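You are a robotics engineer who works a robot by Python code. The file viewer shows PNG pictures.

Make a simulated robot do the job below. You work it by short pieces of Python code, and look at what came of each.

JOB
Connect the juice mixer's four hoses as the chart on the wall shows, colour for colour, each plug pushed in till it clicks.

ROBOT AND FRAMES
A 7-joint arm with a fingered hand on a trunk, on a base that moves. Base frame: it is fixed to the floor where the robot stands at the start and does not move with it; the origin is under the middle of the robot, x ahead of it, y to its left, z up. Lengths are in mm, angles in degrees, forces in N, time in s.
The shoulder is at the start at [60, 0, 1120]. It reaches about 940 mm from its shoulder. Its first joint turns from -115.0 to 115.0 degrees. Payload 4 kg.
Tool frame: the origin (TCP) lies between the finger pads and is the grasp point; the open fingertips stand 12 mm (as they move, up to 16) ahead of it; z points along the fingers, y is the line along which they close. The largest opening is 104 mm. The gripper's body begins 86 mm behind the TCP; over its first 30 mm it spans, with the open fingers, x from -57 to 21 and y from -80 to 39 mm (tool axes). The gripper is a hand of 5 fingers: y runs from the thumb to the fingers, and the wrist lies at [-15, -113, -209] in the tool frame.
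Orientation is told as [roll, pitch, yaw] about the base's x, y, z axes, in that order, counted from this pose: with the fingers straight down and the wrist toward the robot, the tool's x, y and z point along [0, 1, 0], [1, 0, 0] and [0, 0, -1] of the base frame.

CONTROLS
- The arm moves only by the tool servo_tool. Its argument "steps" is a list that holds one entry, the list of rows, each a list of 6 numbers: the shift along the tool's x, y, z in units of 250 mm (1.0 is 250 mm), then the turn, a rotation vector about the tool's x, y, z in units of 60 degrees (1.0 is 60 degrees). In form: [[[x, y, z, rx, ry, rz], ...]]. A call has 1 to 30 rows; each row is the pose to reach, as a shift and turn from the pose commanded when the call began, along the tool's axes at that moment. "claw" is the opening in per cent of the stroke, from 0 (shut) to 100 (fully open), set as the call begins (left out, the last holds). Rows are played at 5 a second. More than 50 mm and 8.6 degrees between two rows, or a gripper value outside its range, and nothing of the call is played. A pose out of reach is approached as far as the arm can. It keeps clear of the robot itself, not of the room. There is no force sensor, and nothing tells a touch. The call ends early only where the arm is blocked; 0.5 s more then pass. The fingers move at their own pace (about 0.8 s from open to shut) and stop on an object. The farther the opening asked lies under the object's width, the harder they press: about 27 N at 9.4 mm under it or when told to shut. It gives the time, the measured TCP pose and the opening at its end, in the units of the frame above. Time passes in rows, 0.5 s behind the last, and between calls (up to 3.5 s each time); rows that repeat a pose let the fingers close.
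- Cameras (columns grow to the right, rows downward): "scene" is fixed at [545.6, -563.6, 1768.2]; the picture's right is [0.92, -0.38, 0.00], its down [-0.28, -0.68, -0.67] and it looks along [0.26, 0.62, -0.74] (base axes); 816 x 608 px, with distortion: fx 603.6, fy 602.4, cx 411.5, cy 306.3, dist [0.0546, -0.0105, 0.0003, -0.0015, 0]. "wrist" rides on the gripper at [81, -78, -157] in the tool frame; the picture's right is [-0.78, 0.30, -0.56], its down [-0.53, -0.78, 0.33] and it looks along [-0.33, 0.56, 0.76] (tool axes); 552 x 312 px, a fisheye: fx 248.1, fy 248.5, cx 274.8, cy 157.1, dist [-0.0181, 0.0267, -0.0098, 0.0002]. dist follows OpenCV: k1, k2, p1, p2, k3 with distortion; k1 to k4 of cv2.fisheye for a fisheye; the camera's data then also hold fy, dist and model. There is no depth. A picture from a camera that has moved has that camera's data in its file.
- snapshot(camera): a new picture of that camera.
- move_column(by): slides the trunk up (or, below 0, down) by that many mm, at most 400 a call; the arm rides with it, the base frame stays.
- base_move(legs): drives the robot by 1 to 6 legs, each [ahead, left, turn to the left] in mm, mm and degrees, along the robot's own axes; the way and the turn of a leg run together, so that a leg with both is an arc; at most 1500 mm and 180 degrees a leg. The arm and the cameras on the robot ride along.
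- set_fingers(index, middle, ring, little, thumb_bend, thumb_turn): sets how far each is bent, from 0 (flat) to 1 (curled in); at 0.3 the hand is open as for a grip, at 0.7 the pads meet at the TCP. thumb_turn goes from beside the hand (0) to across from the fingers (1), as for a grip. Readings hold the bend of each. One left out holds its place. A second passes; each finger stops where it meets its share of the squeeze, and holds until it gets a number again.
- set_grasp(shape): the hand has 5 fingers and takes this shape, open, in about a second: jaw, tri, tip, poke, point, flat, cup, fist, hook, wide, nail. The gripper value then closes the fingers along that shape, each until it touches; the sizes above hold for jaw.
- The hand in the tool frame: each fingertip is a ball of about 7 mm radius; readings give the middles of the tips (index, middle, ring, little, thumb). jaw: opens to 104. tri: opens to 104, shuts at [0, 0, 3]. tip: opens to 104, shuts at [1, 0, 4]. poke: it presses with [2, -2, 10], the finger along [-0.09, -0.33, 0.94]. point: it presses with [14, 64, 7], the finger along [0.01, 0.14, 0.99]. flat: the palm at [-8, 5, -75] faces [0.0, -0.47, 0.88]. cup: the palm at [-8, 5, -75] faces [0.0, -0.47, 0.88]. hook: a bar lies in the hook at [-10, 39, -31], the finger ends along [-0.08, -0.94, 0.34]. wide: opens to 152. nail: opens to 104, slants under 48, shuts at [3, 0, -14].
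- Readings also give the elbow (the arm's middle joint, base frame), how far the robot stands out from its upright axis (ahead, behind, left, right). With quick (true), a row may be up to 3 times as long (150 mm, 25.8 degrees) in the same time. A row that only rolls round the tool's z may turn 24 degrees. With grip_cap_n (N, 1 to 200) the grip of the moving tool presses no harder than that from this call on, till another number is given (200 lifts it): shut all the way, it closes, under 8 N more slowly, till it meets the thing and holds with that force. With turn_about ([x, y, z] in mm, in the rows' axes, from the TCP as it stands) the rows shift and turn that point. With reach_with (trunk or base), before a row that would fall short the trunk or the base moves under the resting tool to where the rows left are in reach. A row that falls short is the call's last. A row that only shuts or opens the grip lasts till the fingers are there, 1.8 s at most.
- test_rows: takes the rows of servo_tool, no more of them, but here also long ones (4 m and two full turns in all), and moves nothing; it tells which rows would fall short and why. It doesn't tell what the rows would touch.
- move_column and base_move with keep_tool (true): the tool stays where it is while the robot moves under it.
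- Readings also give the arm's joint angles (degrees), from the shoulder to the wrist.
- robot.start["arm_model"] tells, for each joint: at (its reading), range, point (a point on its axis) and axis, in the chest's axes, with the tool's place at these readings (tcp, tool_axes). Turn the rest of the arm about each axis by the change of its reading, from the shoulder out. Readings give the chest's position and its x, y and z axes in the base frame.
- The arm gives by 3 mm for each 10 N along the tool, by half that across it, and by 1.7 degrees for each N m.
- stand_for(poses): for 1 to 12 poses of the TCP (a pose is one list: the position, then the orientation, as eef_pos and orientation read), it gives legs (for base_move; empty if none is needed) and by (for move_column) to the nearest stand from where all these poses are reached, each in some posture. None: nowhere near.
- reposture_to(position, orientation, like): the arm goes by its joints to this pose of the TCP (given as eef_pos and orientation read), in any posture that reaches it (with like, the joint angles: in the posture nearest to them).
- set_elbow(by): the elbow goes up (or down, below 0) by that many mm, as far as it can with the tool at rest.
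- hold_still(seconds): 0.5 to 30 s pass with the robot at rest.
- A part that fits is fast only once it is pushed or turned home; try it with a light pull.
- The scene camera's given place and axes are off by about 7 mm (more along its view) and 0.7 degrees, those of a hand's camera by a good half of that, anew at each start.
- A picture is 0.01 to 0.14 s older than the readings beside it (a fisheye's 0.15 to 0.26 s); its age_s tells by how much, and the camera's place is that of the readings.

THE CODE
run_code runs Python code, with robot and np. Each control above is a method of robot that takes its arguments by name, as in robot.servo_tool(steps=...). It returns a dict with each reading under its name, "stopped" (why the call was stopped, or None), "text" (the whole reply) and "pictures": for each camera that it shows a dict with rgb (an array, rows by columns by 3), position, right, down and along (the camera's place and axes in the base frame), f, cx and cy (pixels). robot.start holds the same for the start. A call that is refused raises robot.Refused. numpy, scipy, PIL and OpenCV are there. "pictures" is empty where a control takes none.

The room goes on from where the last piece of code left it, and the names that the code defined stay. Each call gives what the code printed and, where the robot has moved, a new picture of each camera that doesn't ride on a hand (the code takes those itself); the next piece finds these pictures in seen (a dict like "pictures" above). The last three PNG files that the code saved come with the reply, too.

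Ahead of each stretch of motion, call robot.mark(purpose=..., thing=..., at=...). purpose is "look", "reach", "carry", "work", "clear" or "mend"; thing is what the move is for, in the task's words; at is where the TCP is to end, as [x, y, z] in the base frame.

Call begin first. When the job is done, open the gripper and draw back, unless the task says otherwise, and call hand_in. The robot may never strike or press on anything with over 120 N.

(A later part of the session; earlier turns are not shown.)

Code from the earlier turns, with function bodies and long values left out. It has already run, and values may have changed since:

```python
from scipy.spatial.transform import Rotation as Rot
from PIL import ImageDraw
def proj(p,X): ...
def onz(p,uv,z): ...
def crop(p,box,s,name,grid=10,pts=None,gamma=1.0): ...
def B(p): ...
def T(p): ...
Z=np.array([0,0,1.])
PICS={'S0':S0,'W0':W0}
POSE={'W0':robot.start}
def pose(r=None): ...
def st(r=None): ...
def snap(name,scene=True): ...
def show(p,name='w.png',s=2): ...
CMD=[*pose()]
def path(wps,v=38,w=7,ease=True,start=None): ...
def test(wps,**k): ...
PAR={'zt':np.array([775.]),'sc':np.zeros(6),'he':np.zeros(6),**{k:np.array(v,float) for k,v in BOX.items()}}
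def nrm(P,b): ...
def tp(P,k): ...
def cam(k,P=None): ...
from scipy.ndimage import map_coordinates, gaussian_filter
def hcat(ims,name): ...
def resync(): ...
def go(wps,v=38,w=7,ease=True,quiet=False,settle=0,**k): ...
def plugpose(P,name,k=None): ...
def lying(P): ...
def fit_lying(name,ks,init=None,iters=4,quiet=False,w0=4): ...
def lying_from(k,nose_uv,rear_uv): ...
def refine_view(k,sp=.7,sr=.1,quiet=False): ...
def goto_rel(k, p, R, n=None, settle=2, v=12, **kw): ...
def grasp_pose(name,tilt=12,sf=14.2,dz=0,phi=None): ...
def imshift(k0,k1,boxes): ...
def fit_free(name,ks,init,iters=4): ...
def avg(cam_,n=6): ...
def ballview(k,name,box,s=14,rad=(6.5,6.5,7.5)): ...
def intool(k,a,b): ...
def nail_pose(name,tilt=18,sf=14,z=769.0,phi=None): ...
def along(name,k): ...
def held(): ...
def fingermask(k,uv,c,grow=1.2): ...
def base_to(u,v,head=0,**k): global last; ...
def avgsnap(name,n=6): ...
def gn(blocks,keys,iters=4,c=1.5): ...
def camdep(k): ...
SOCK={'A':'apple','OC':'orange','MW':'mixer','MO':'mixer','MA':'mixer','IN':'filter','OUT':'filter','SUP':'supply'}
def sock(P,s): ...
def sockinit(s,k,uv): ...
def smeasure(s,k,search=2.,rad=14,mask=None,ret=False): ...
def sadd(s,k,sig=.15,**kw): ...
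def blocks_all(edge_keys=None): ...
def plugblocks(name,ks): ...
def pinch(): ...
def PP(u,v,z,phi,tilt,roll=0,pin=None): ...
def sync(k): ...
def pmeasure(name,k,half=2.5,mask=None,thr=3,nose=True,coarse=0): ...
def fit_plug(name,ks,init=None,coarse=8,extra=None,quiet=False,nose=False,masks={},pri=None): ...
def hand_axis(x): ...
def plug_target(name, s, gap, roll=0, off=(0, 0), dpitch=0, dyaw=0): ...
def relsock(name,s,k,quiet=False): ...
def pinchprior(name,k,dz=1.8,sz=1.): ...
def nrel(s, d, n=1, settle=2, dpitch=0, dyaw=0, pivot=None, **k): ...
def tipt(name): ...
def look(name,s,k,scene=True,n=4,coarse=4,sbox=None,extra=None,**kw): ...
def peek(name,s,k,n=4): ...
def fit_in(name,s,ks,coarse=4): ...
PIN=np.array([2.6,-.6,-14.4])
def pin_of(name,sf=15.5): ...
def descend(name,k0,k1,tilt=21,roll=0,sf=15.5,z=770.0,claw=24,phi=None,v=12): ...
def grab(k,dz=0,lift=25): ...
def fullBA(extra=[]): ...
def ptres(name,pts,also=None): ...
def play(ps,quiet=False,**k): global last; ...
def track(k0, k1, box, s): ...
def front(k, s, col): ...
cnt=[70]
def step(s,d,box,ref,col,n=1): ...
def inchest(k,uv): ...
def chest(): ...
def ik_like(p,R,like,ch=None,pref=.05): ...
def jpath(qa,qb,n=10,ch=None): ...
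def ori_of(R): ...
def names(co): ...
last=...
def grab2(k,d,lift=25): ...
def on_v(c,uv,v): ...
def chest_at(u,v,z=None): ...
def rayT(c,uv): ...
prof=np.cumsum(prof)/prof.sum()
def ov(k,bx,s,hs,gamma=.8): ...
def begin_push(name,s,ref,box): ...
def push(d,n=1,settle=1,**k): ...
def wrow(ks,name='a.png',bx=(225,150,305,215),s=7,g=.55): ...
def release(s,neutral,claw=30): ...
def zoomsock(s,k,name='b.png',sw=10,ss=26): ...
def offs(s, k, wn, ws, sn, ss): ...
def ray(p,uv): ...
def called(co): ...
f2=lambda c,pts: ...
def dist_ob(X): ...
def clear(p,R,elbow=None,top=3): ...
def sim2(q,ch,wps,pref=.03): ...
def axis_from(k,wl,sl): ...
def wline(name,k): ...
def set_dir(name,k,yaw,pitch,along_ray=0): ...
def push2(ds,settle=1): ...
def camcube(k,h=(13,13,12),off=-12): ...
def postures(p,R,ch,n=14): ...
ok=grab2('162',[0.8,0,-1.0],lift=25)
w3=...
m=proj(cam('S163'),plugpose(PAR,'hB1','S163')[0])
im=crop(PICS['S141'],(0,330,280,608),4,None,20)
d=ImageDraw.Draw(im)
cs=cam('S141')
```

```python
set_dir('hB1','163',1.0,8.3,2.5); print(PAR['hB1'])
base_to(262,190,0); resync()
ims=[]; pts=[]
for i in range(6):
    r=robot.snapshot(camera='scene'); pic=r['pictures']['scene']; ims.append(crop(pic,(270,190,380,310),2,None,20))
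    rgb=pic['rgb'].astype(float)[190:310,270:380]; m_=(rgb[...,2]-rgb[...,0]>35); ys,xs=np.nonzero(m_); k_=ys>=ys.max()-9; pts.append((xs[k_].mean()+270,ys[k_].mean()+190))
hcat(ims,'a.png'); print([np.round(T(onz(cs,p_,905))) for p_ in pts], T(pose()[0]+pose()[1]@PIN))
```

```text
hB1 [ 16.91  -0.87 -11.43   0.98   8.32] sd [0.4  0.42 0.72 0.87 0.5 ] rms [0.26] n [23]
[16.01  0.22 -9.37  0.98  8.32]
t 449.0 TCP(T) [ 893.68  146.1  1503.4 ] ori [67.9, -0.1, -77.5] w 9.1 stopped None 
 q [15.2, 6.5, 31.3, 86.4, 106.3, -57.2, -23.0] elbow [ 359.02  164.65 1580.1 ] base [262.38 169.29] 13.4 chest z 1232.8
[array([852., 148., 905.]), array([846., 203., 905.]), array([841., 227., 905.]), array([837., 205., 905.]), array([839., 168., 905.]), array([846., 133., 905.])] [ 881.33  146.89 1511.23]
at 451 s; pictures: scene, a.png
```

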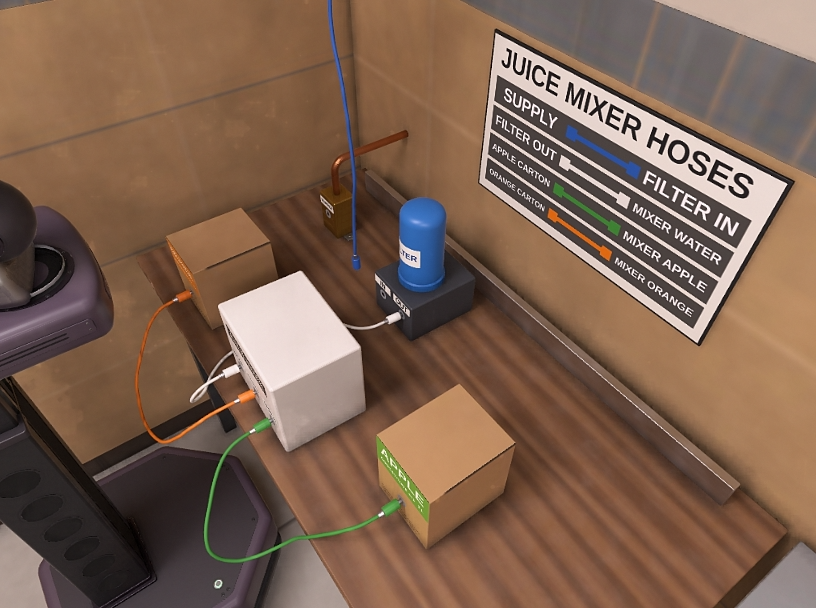

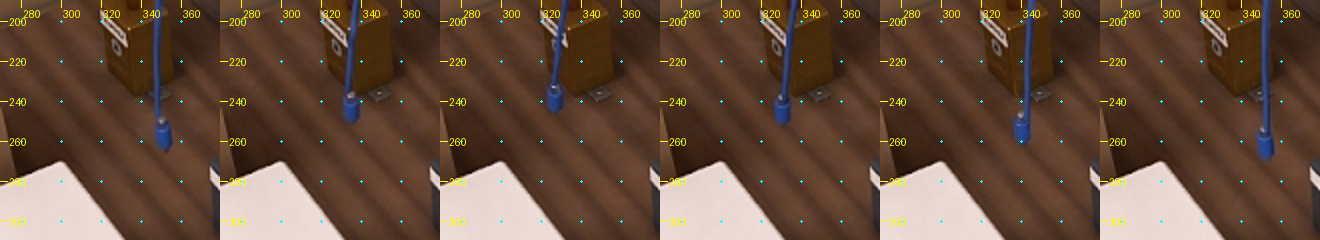

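```python
robot.mark(purpose='carry',thing='blue hose (lay its free plug left of the filter)',at=[float(t) for t in PP(790,205,1040,0,36)[0]])
p0_,R0_=CMD; p1_,R1_=PP(1018,228,1412,0,66)
ps=[]
from scipy.spatial.transform import Slerp
sl=Slerp([0,1],Rot.from_matrix([R0_,R1_]))
ps=[(p0_+(p1_-p0_)*t,sl(min(t,1)).as_matrix()) for t in prof]+[(p1_-Z*t,R1_) for t in (4,7,10,12,14,16,18,20,23,26)]
test([(p1_,R1_)]); play(ps)
snap('164'); crop(PICS['S164'],(325,200,415,290),8,'a.png',10)
rgb=PICS['S164']['rgb'].astype(float)[190:300,330:398]; m_=(rgb[...,2]-rgb[...,0]>30); ys,xs=np.nonzero(m_); k_=ys>=ys.max()-9; print(np.round(T(onz(cs,(xs[k_].mean()+330,ys[k_].mean()+190),790))))
```

```text
7 rows: every row is in reach
fingertips at the last pose, as now bent (base frame): [[941.0, 445.0, 1412.0], [895.0, 448.0, 1420.0], [881.0, 446.0, 1407.0], [871.0, 445.0, 1398.0], [935.0, 469.0, 1412.0]]
t 455.8 TCP(T) [1030.21  227.68 1376.9 ] ori [66.0, 0.1, -76.7] w 9.1 stopped None 
 q [-0.6, 36.3, 29.5, 68.7, 88.9, -65.8, -11.2] elbow [ 527.57  177.17 1513.3 ] base [262.33 169.51] 13.4 chest z 1232.4
 err(T) [ 0.11  0.28 -0.87] rot [ 0.1  -0.   -0.05] tips [2.9, 10.8, -14.4] [3.0, -13.8, -14.9]
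[977. 161. 790.]
at 456 s; pictures: scene, a.png
```

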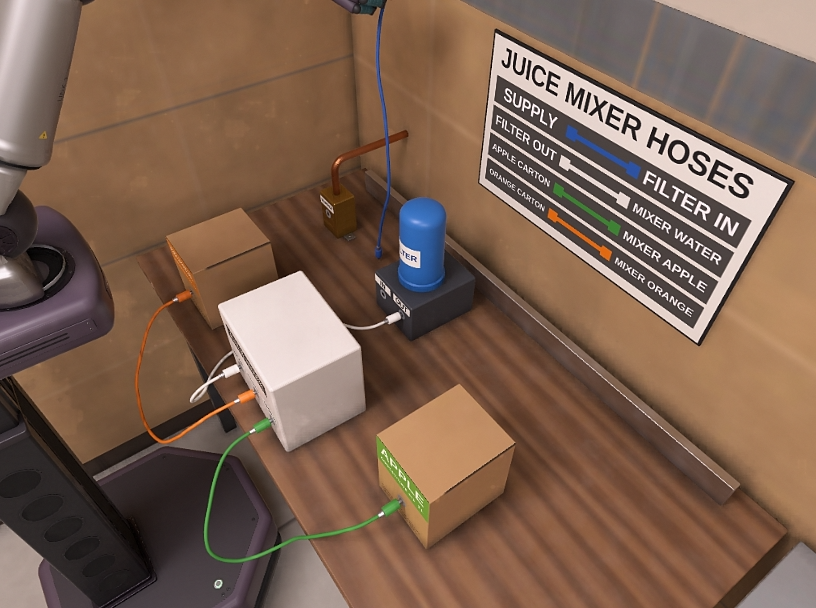

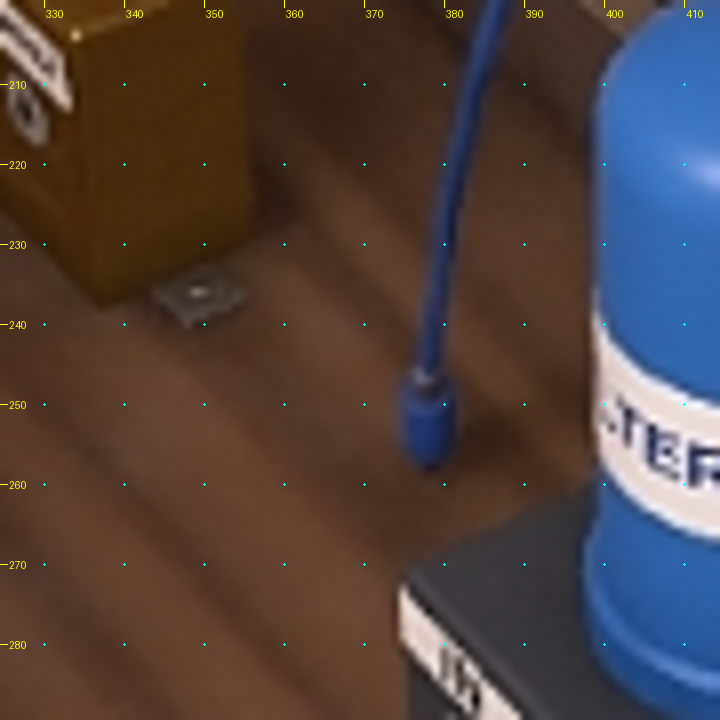

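```python
print(np.round(T(onz(cs,(378,252),790))))
w2=[PP(965,222,1368,0,65),PP(885,212,1285,0,58),PP(800,205,1165,0,45),PP(785,200,1050,0,30)]
test(w2); go(w2,v=24,w=4)
avgsnap('165',4); refine_view('W165'); crop(PICS['S165'],(240,170,440,340),5,'a.png',20)
```

```text
[976. 240. 790.]
14 rows: every row is in reach
fingertips at the last pose, as now bent (base frame): [[721.0, 365.0, 1049.0], [687.0, 371.0, 1082.0], [669.0, 368.0, 1079.0], [656.0, 365.0, 1079.0], [715.0, 389.0, 1050.0]]
t 460.2 TCP(T) [ 789.83  197.88 1035.4 ] ori [30.2, 0.0, -76.7] w 9.1 stopped None 
 q [2.8, 39.9, 29.0, 114.8, 94.2, -62.4, 7.1] elbow [ 544.44  161.66 1501.7 ] base [262.33 169.51] 13.4 chest z 1232.4
 err(T) [-0.12 -1.52 -0.83] rot [-0.   -0.2  -0.05] tips [2.9, 10.8, -14.4] [3.0, -13.8, -14.9]
W165 d [-0.37  1.11  1.16 -0.14 -0.07  0.07] 75 0.15
at 460 s; pictures: scene, a.png
```

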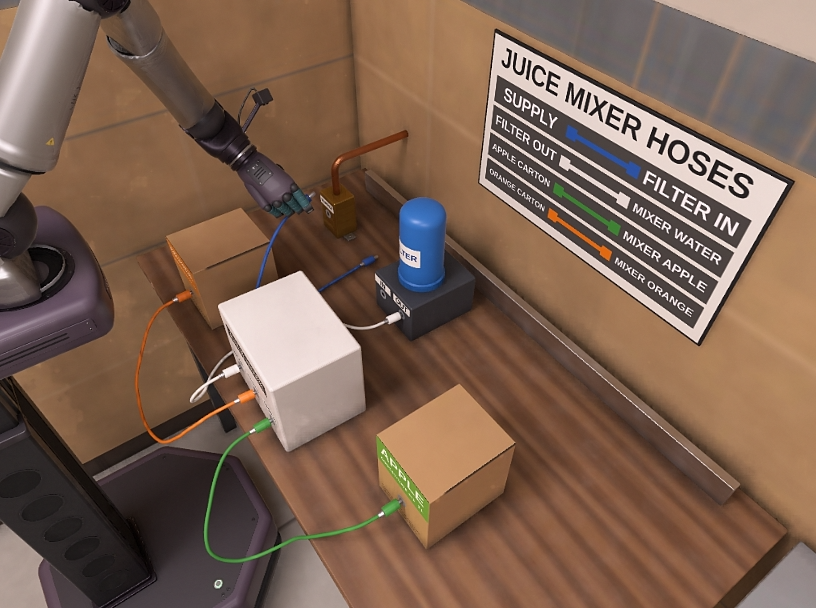

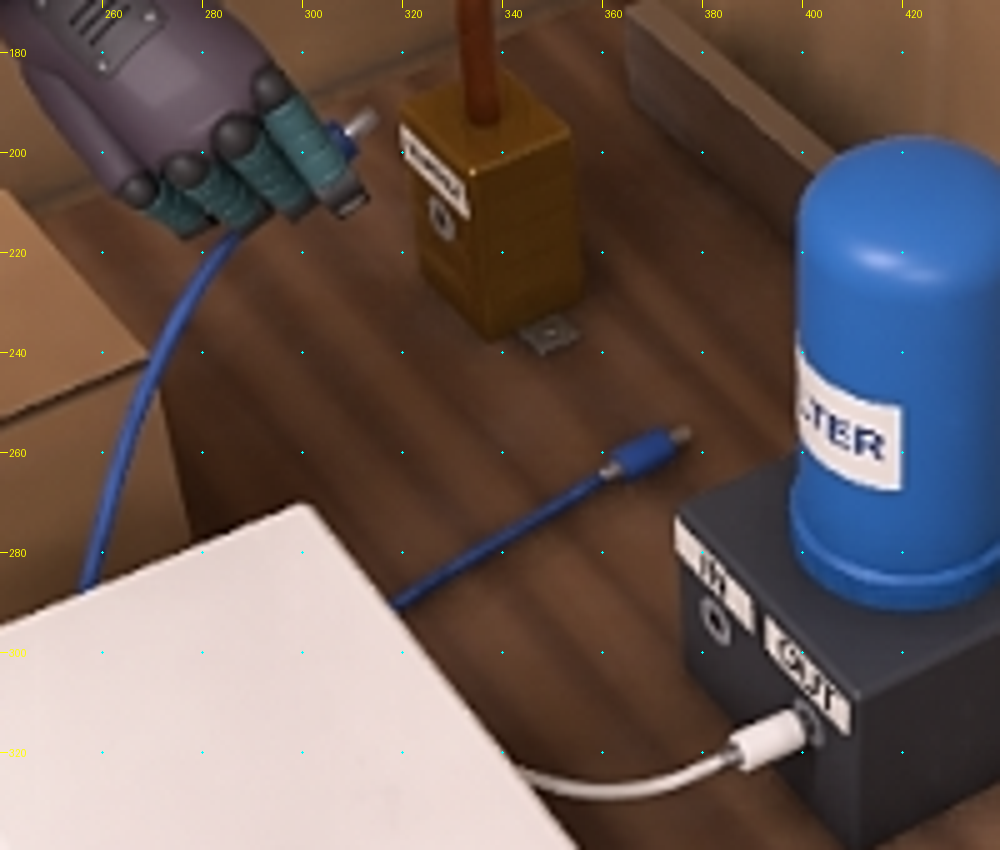

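```python
ini=lying_from('S165',(377.5,255.5),(363,262.5)); fit_plug('B2',['S165'],init=ini,coarse=3)
robot.mark(purpose='carry',thing='blue hose plug to FILTER IN',at=[float(t) for t in plug_target('hB1','IN',7,10)[0]])
sync('W165')
wps=[PP(818,185,945,0,20,2),PP(822,135,865,-1,11,7),plug_target('hB1','IN',42,10)]
sim2(np.array(last['joint angles']),chest(),wps+[plug_target('hB1','IN',-8,10)],.0); test(wps)
go(wps,v=22,w=4,settle=2)
o=peek('hB1','IN','166',5); show(PICS['W166'],'w.png',2)
zoomsock('IN','166',sw=7,ss=12)
```

```text
B2 [964.91 247.46 771.44   4.67  -0.13] sd [0.7  0.8  0.4  2.8  0.99] rms [0.45] n [30]
0 q [  4.  57.  25. 102.  94. -59.  -2.] err 0.0 elbow [ 614.  153. 1424.] way (27, 'little2', 'mixer') end [(27, 'little2', 'mixer'), (29, 'little', 'mixer')]
1 q [ 12.  67.  24.  93.  95. -51. -14.] err 0.0 elbow [ 638.  109. 1368.] way (10, 'palmL', 'mixer') end [(15, 'palmL', 'mixer'), (21, 'little2', 'mixer')]
2 q [ 17.  72.  22.  89.  94. -46. -20.] err 0.0 elbow [ 642.   78. 1338.] way (16, 'heel', 'mixer') end [(18, 'heel', 'mixer'), (20, 'palmL', 'mixer')]
3 q [ 17.  76.  24.  78.  99. -49. -30.] err 0.0 elbow [ 648.   78. 1315.] way (3, 'index', 'filter') end [(3, 'index', 'filter'), (11, 'thumb', 'filter')]
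9 rows: every row is in reach
fingertips at the last pose, as now bent (base frame): [[781.0, 272.0, 819.0], [763.0, 274.0, 863.0], [745.0, 270.0, 867.0], [733.0, 268.0, 872.0], [775.0, 296.0, 824.0]]
t 464.1 TCP(T) [821.81  97.48 808.1 ] ori [8.2, 10.3, -76.9] w 9.0 stopped None 
 q [16.9, 72.2, 21.8, 89.4, 94.0, -45.4, -20.6] elbow [ 638.67   76.29 1339.1 ] base [262.43 169.49] 13.4 chest z 1233.5
 err(T) [-0.69  0.62 -0.15] rot [0.3  0.29 0.08] tips [2.9, 10.8, -14.4] [3.0, -13.8, -14.9]
nose tip rel. socket: depth -41.8 left 0.5 up -0.3 | yaw 0.0 pitch -0.3
W socket [194.8 146.7] px/mm depth [-1.2 -0.7] left [-0.69  1.17] up [ 0.12 -0.42]
S socket [382.9 293.7] px/mm depth [ 0.39 -0.18] left [-0.25 -0.27] up [-0.01 -0.32]
at 465 s; pictures: scene, a.png, w.png, b.png
```

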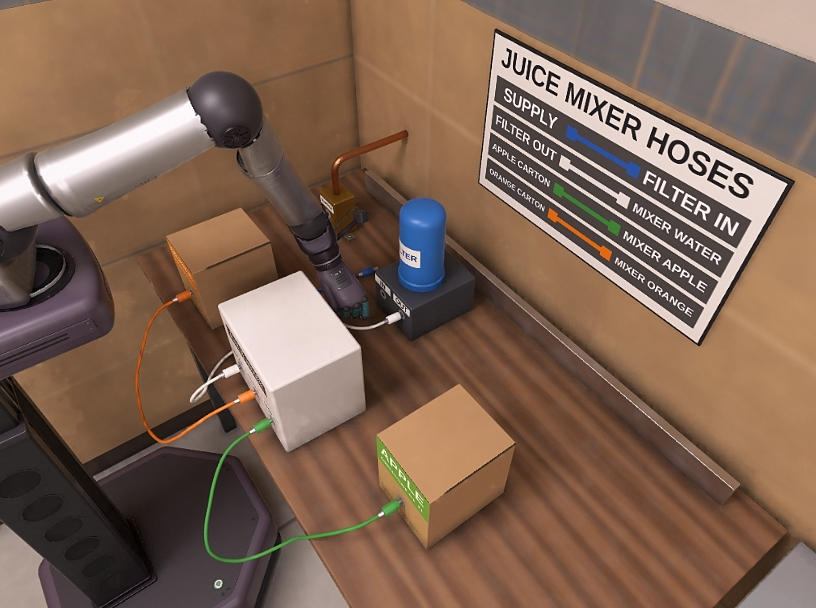

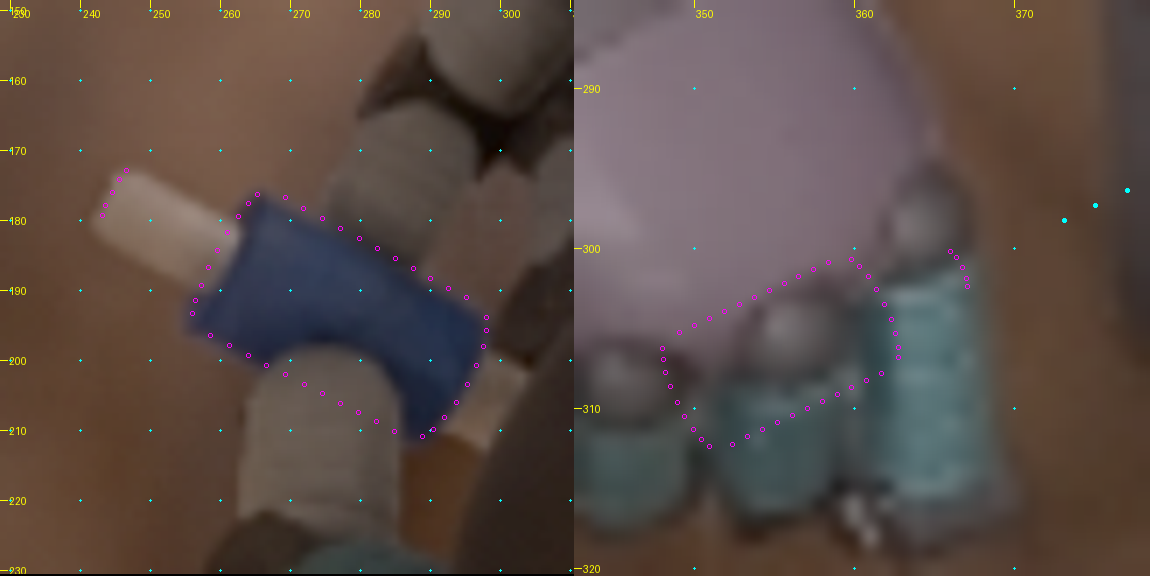

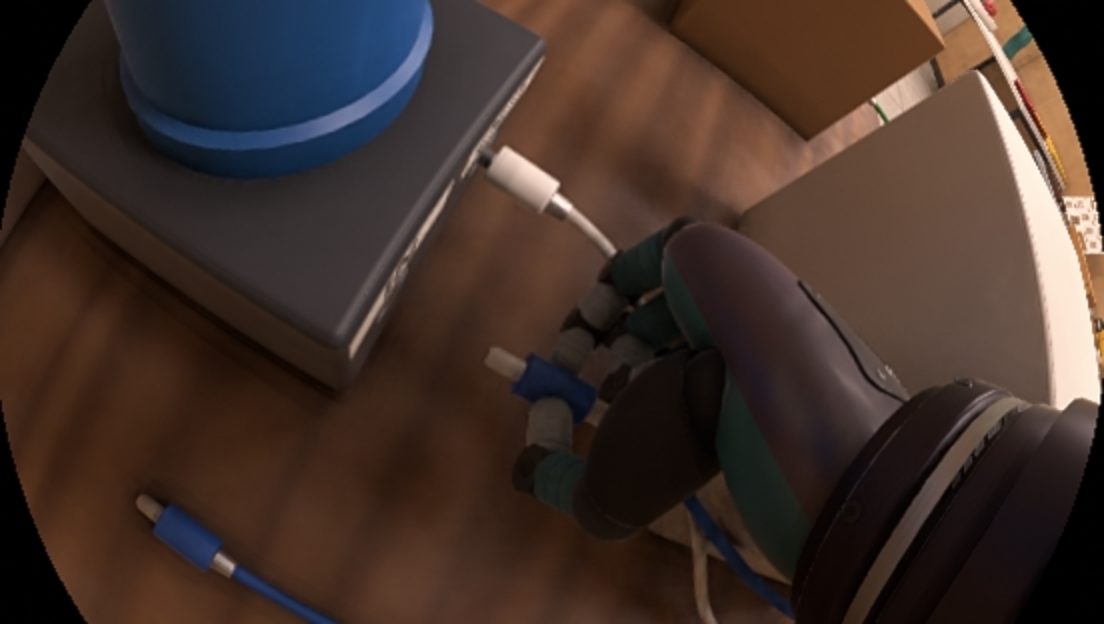

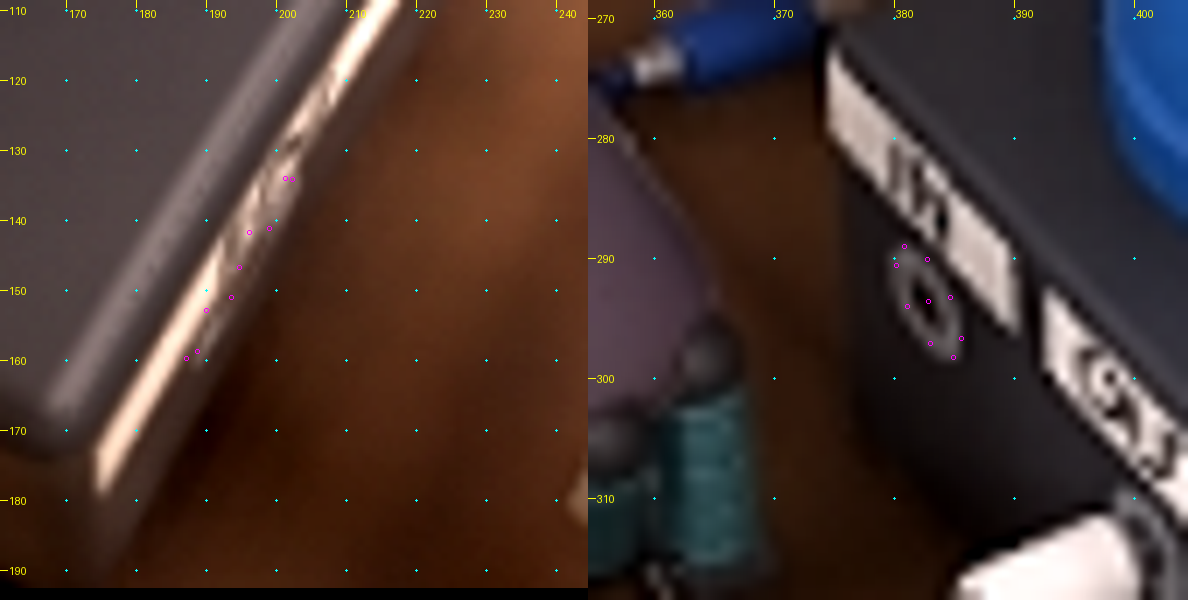

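```python
hs=[(PAR['hB1'],(0,255,0))]
hcat([ov('S165',(297,183,323,209),20,hs,.7),ov('S163',(603,0,648,45),12,hs,.9),ov('W165',(232,160,307,220),7,hs,.7)],'a.png')
for k in ('S165','S163','W165','W166'):
    F,a=plugpose(PAR,'hB1',k); print(k,np.round(proj(cam(k),F+a*13.5),1),np.round(proj(cam(k),F),1))
```

```text
S165 [313.5 193. ] [308.  197.3]
S163 [634.6  10.6] [625.9  25.3]
W165 [245.7 176.6] [261.7 185.4]
W166 [245.7 176.6] [261.7 185.4]
at 465 s; pictures: a.png
```

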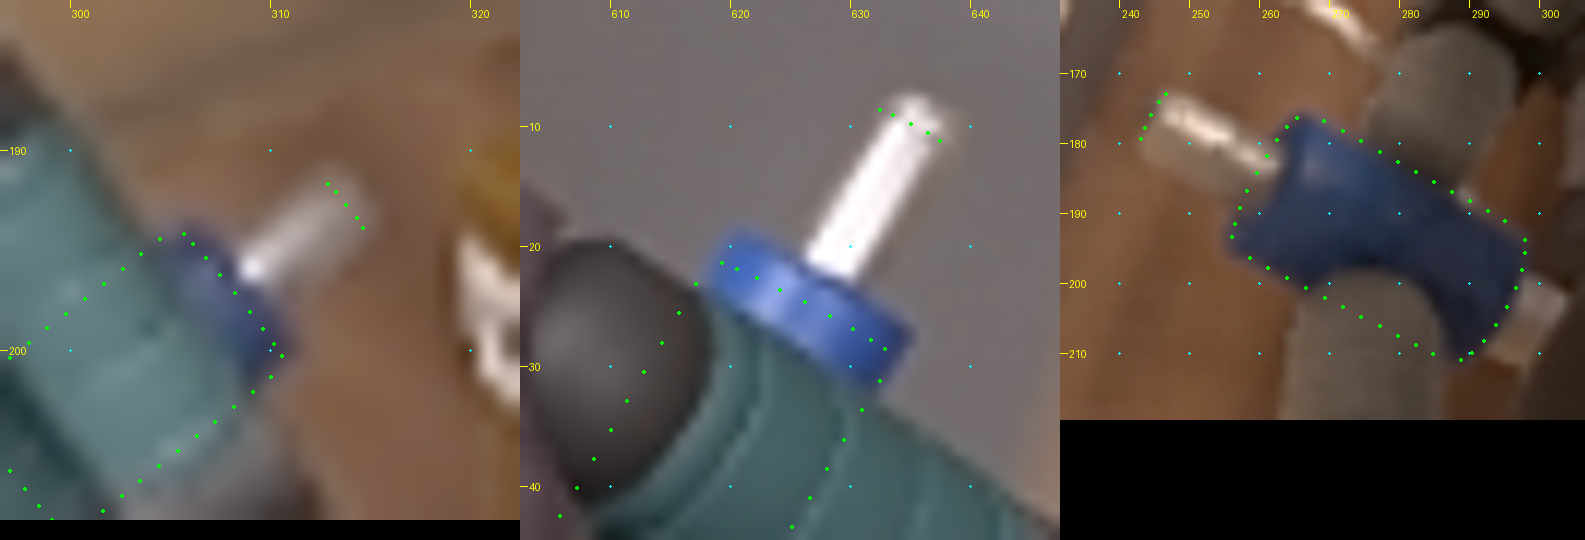

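```python
st()
print(cnt, PAR['hB1'], PAR['B2'])
```

```text
t 464.1 TCP(T) [821.81  97.48 808.1 ] ori [8.2, 10.3, -76.9] w 9.0 stopped None 
 q [16.9, 72.2, 21.8, 89.4, 94.0, -45.4, -20.6] elbow [ 638.67   76.29 1339.1 ] base [262.43 169.49] 13.4 chest z 1233.5
[157] [16.01  0.22 -9.37  0.98  8.32] [964.91 247.46 771.44   4.67  -0.13]
at 465 s; pictures: none, as the robot has not moved
```

```python
show(PICS['W166'],'w.png',2)
hcat([crop(PICS['S166'],(300,220,460,340),6,None,10,gamma=.8)],'a.png')
```

```text
at 465 s; pictures: w.png, a.png
```

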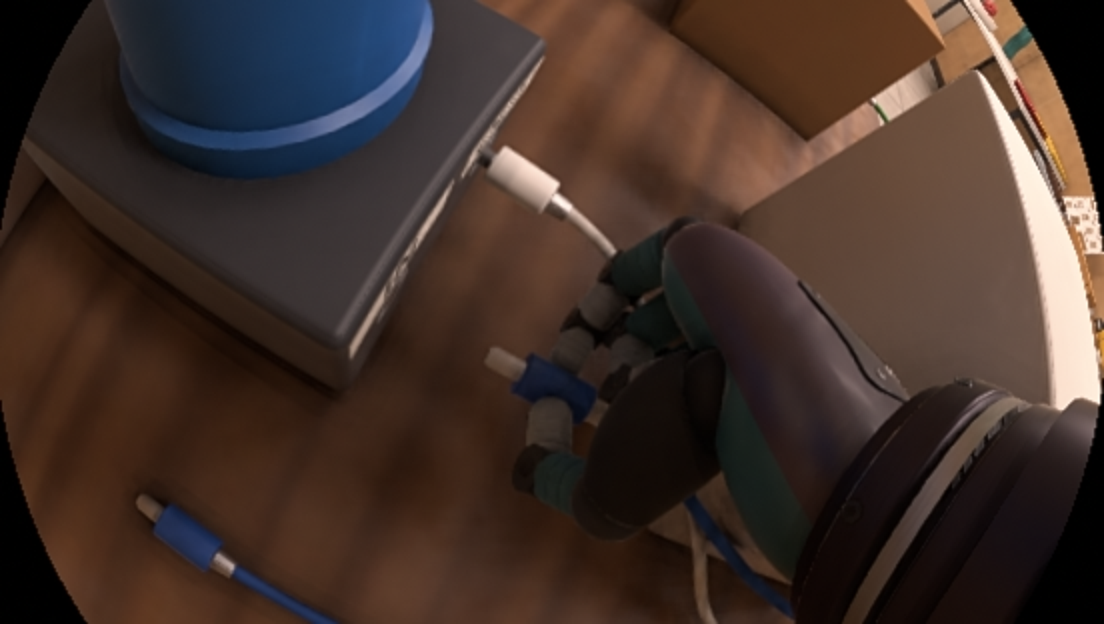

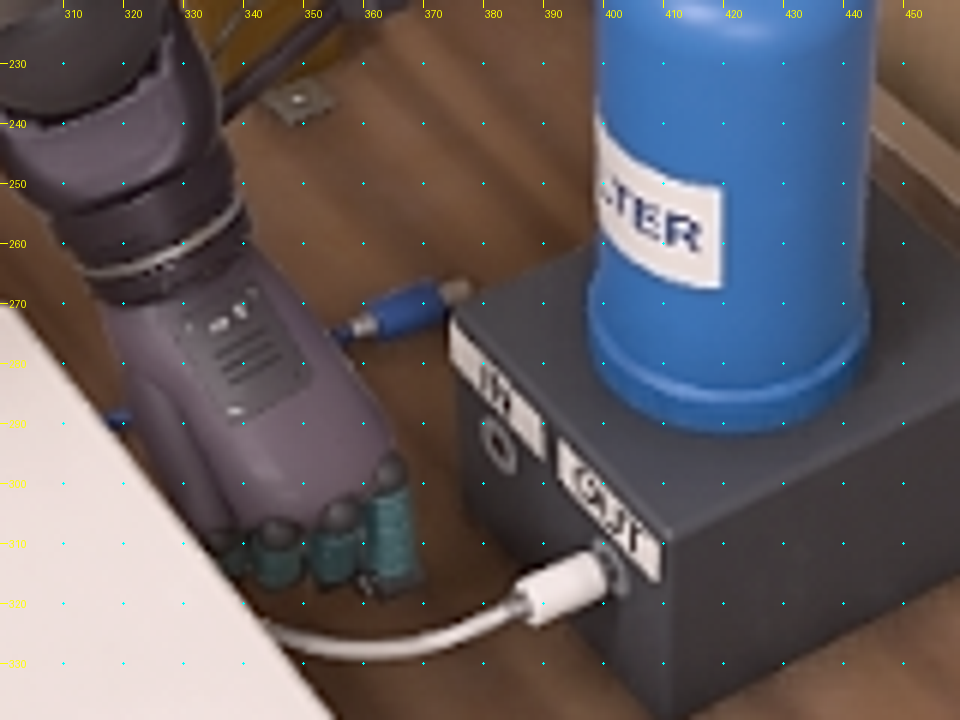

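```python
sync('W166')
tg=plug_target('hB1','IN',5,10,off=(-0.6,0),dpitch=1.5,dyaw=-2.5)
print(T(tg[0]), clear(*tg))
print(clear(*plug_target('hB1','IN',-9,10,off=(-0.6,0),dpitch=1.5,dyaw=-2.5)))
robot.mark(purpose='carry',thing='blue hose plug to FILTER IN',at=[float(t) for t in tg[0]])
go([tg],v=14,w=3,settle=2)
cnt[0]=167
peek('hB1','IN','167',5); zoomsock('IN','167')
```

```text
[859.94  96.66 807.51] [(19, 'index', 'filter'), (22, 'thumb', 'filter'), (24, 'thumb2', 'filter')]
[(5, 'index', 'filter'), (10, 'thumb', 'filter'), (13, 'thumb2', 'filter')]
t 466.7 TCP(T) [857.73  97.69 807.7 ] ori [10.3, 9.7, -79.3] w 9.1 stopped None 
 q [15.7, 74.9, 22.8, 81.9, 96.9, -47.8, -22.7] elbow [ 643.99   83.97 1321.9 ] base [262.33 169.51] 13.4 chest z 1233.5
 err(T) [-2.2   1.03  0.19] rot [-0.28 -0.27 -0.19] tips [2.9, 10.8, -14.4] [3.5, -14.2, -14.7]
nose tip rel. socket: depth -5.7 left 0.7 up -0.2 | yaw -2.6 pitch 1.7
W socket [238.5 171.8] px/mm depth [-1.24 -0.61] left [-0.54  1.22] up [ 0.31 -0.32]
S socket [382.9 293.7] px/mm depth [ 0.39 -0.18] left [-0.25 -0.27] up [-0.01 -0.32]
at 468 s; pictures: scene, a.png, b.png
```

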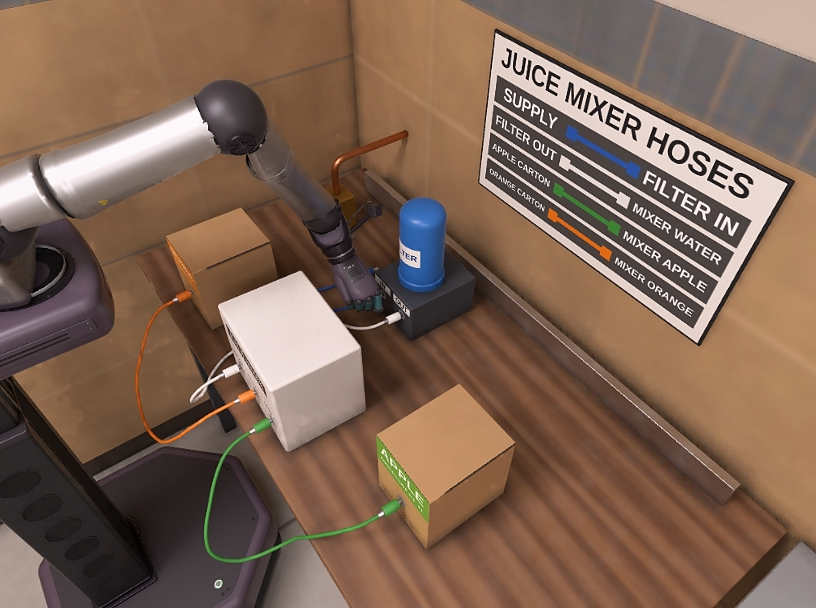

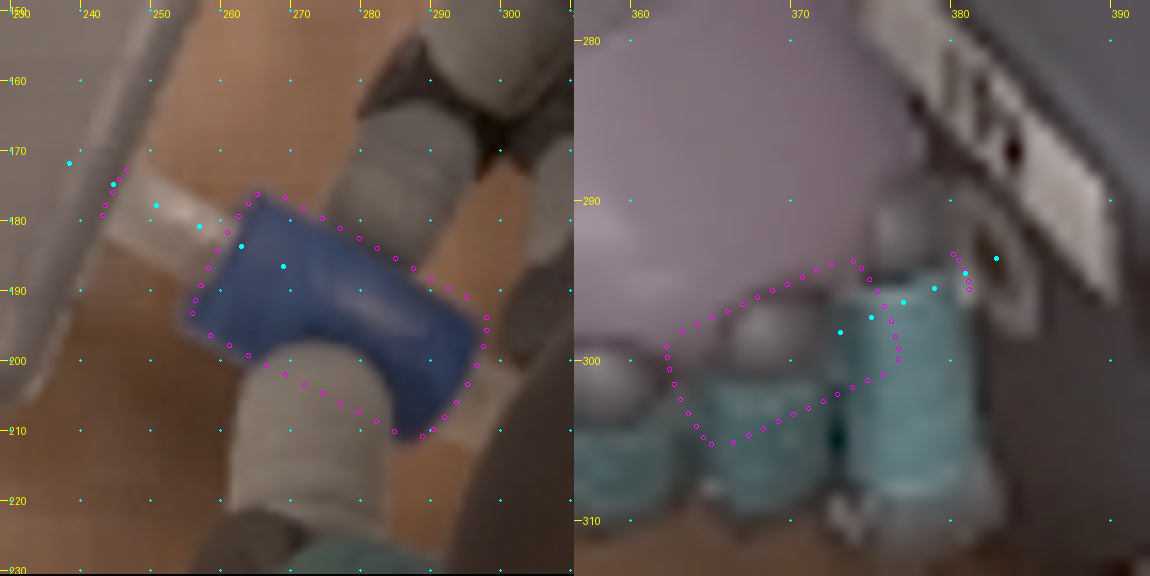

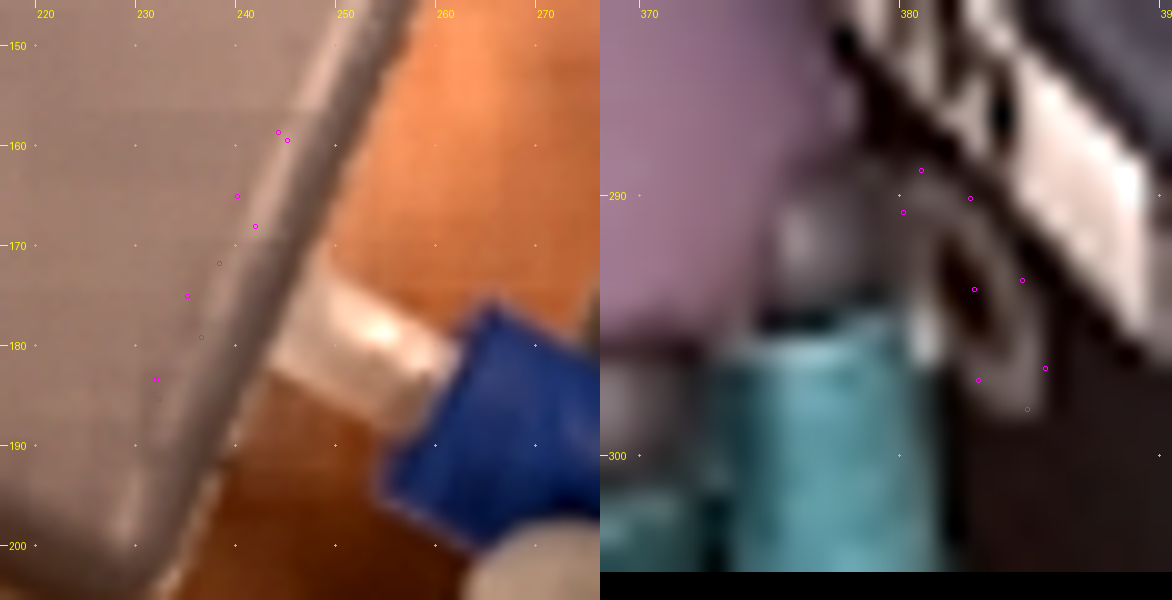

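```python
robot.mark(purpose='work',thing='blue hose plug into FILTER IN',at=[float(t) for t in CMD[0]+nrm(PAR,SOCK['IN'])*18])
begin_push('hB1','IN','167',(342,262,376,305))
push2([(3,-0.7,0.6),(6,-0.8,0.7),(9,-0.8,0.7),(11,-0.8,0.7)],settle=1)
relsock('hB1','IN','W168')
wrow(['167','168'],bx=(225,150,310,220),s=7)
hcat([crop(PICS['S'+k],(350,275,400,320),12,None,10,gamma=.7) for k in ['167','168']],'b.png')
```

```text
168 cmd 11.0 | scene 10.2 (side -2.3) | wrist 6.8 (l -3.8 u 0.6) | reading 9.6 (l -2.4 u -1.1) tips [2.9, 10.8, -14.4] [2.7, -13.8, -14.9] w 9.2 None
nose tip rel. socket: depth 1.1 left -3.1 up 0.4 | yaw -2.6 pitch 2.0
at 469 s; pictures: scene, a.png, b.png
```

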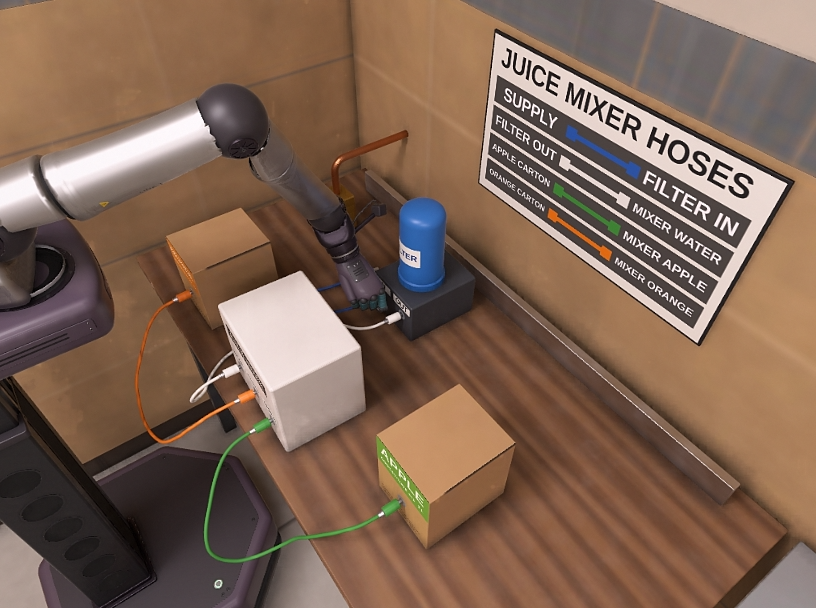

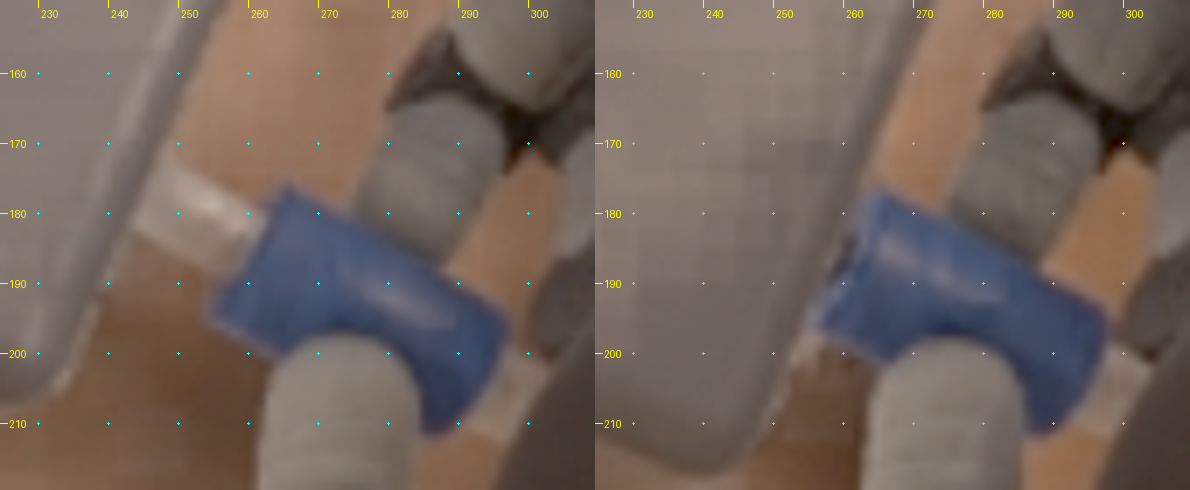

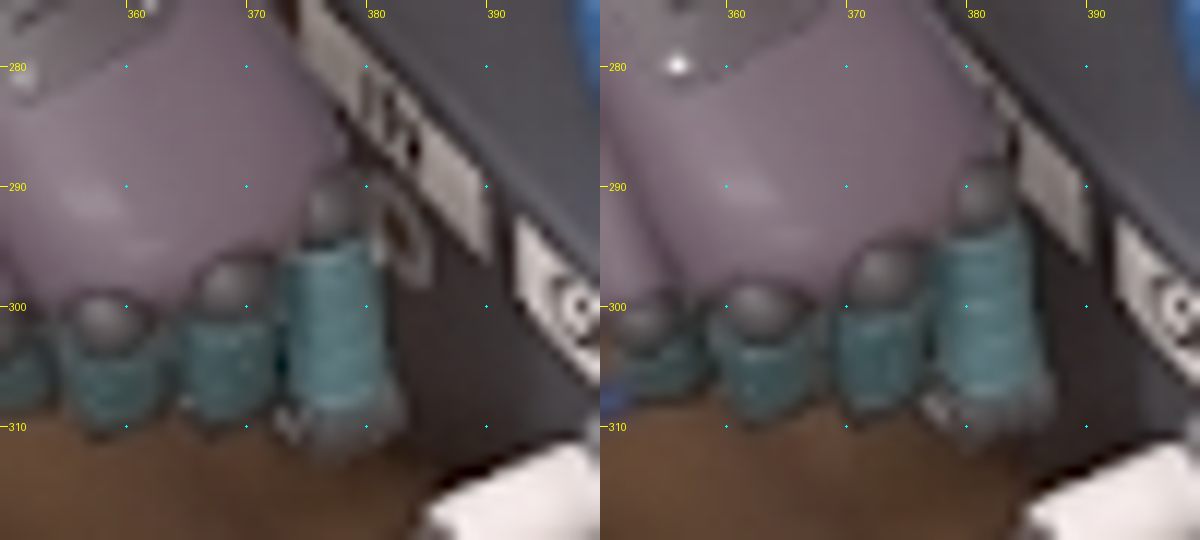

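```python
hcat([crop(PICS['W'+k],(0,0,420,312),2,None,50,gamma=.7) for k in ['167','168']],'a.png')
for k in ['166','167','168']:
    refine_view('W'+k); p,R=tp(PAR,'W'+k); po=POSE['W'+k]; print(k,T(p),T(np.array(po['eef_pos'])),ori_of(R),po['orientation'])
```

```text
W166 d [ 0.28 -0.13  0.01  0.01  0.01 -0.01] 42 0.07
166 [822.67  97.42 808.13] [821.81  97.48 808.1 ] [  8.24  10.37 -76.92] [8.2, 10.3, -76.9]
W167 d [ 1.32  0.49 -0.59  0.    0.05  0.03] 61 0.1
167 [859.33  98.02 807.2 ] [857.73  97.69 807.7 ] [ 10.19   9.75 -79.25] [10.3, 9.7, -79.3]
W168 d [-1.18 -1.16  0.48  0.14 -0.27  0.03] 61 0.15
168 [866.1   94.05 807.64] [867.3   95.11 806.6 ] [ 10.48   9.81 -79.14] [10.2, 9.7, -79.3]
at 469 s; pictures: a.png
```

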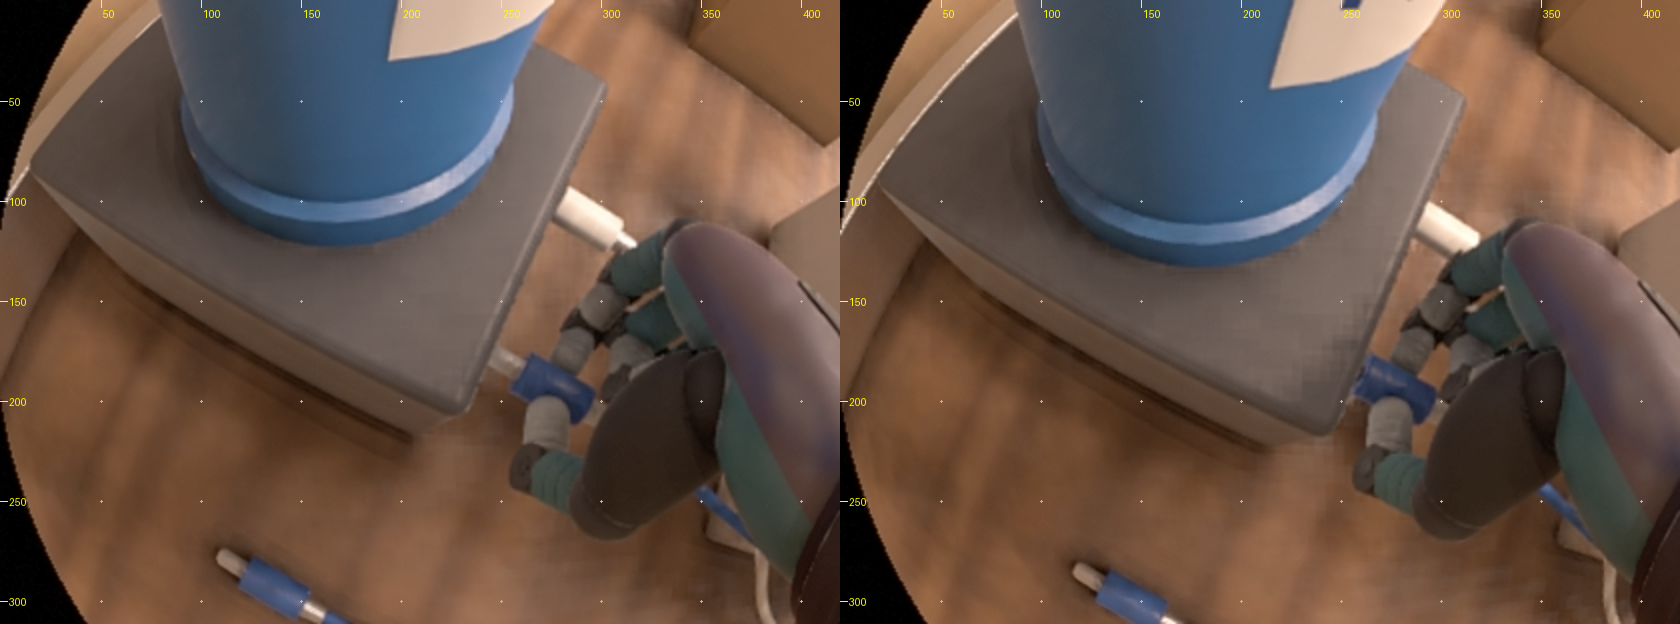

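```python
from scipy.optimize import least_squares
def relpose(k0,k1,patches,verbose=True):
    # patches: (x0,y0,x1,y1,z); photometric alignment of picture k1 to k0, gives tool pose of k1
    c0=cam(k0); c1=dict(cam(k1)); p1,R1=tp(PAR,k1)
    g=lambda k:np.stack([gaussian_filter(PICS[k]['rgb'][...,i].astype(float),1.0) for i in range(3)],-1)
    I0,I1=g(k0),g(k1); PX=[]
    for (x0,y0,x1,y1,z) in patches:
        uv=np.array([(a,b) for a in range(x0,x1) for b in range(y0,y1)],float)
        X=np.array([onz(c0,q_,z) for q_ in uv]); v0=I0[uv[:,1].astype(int),uv[:,0].astype(int)]; PX.append((X,v0))
    def camd(d):
        Rd=Rot.from_rotvec(np.radians(d[3:])).as_matrix(); c=dict(c1)
        c['position']=p1+B(d[:3])-B([0,0,0])+Rd@(np.array(c1['position'])-p1)
        for n_ in ('right','down','along'): c[n_]=Rd@np.array(c1[n_])
        return c
    def res(d):
        c=camd(d); out=[]
        for X,v0 in PX:
            uv=proj(c,X); v1=np.stack([map_coordinates(I1[...,i],[uv[:,1],uv[:,0]],order=1,mode='nearest') for i in range(3)],-1)
            a=v0-v0.mean(0); b=v1-v1.mean(0); out.append(((a/np.sqrt((a**2).mean())-b/np.sqrt((b**2).mean()))/np.sqrt(len(X))).ravel())
        return np.concatenate(out)
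    r=least_squares(res,np.zeros(6),diff_step=None,x_scale=[1,1,1,.2,.2,.2],jac='3-point',method='trf',max_nfev=40)
    if verbose: print('corr',np.round(r.x,2),'cost',round(r.cost,4),'start',round(.5*(res(np.zeros(6))**2).sum(),4))
    return r.x
pt=[(103,268,140,295,775),(140,292,170,310,775),(278,90,312,118,824),(285,30,308,55,860),(8,70,35,95,860),(215,190,240,212,861),(338,5,360,40,765),(386,150,400,160,800)][:7]
d=relpose('W167','W168',pt)
d2=relpose('W167','W168',pt+[(150,235,240,290,763.2),(300,60,380,105,763.2),(30,170,100,240,763.2)])
```

```text
corr [ 1.38  2.15 -1.92 -0.61 -0.07  0.17] cost 2.3742 start 5.9497
corr [ 1.37  2.19 -1.82 -0.61 -0.05  0.15] cost 2.7232 start 6.4808
at 469 s; pictures: none, as the robot has not moved
```

```python
push2([(2.5,0.3,0),(5,0.5,0)],settle=1)
wrow(['168','169'],bx=(235,150,320,220),s=7)
hcat([crop(PICS['S'+k],(350,275,400,320),12,None,10,gamma=.7) for k in ['168','169']],'b.png')
```

```text
169 cmd 16.0 | scene 15.2 (side -2.7) | wrist 11.1 (l -4.5 u -0.2) | reading 13.0 (l -4.0 u -0.7) tips [2.9, 10.8, -14.4] [2.2, -14.5, -15.0] w 9.1 None
at 470 s; pictures: scene, a.png, b.png
```

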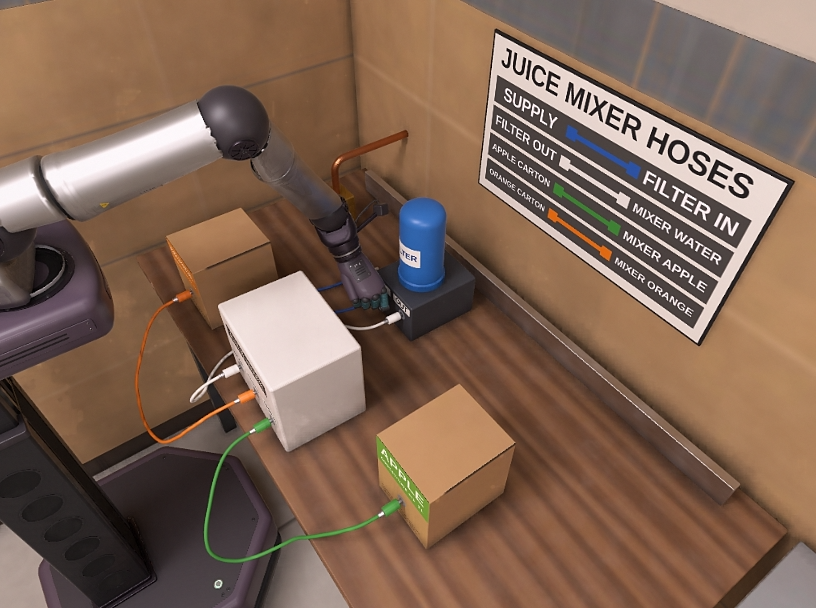

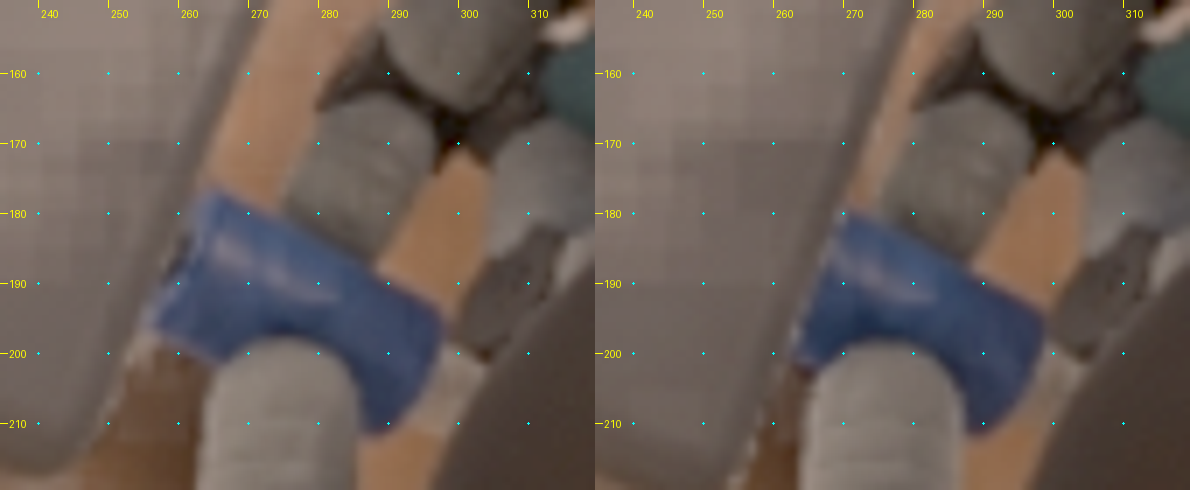

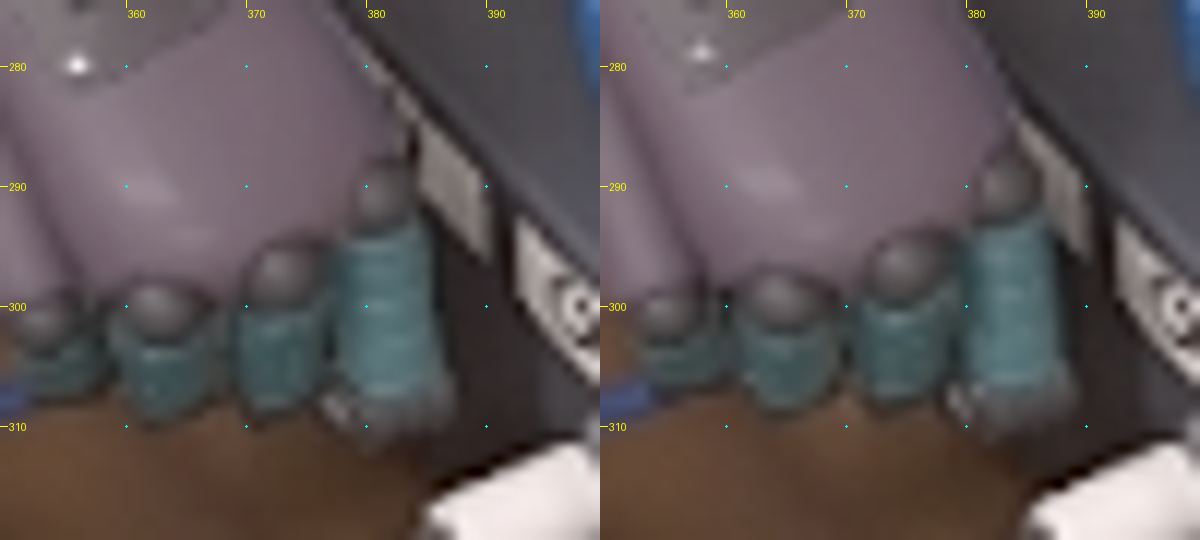

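```python
push2([(2.3,-0.6,0),(4.5,-1.0,0)],settle=1)
wrow(['169','170'],bx=(235,150,320,220),s=7)
hcat([crop(PICS['S'+k],(350,275,400,320),12,None,10,gamma=.7) for k in ['169','170']],'b.png')
for k in ['168','169','170']: print(k, np.round(track('S167','S'+k,(372,296,384,314),'IN'),1))
```

```text
170 cmd 20.5 | scene 18.7 (side -3.4) | wrist 13.6 (l -5.7 u -0.3) | reading 17.6 (l -4.0 u 0.0) tips [2.9, 10.8, -14.4] [0.8, -13.5, -15.0] w 9.1 None
168 [ 9.7 -2. ]
169 [14.6 -2.4]
170 [17.3 -3. ]
at 471 s; pictures: scene, a.png, b.png
```

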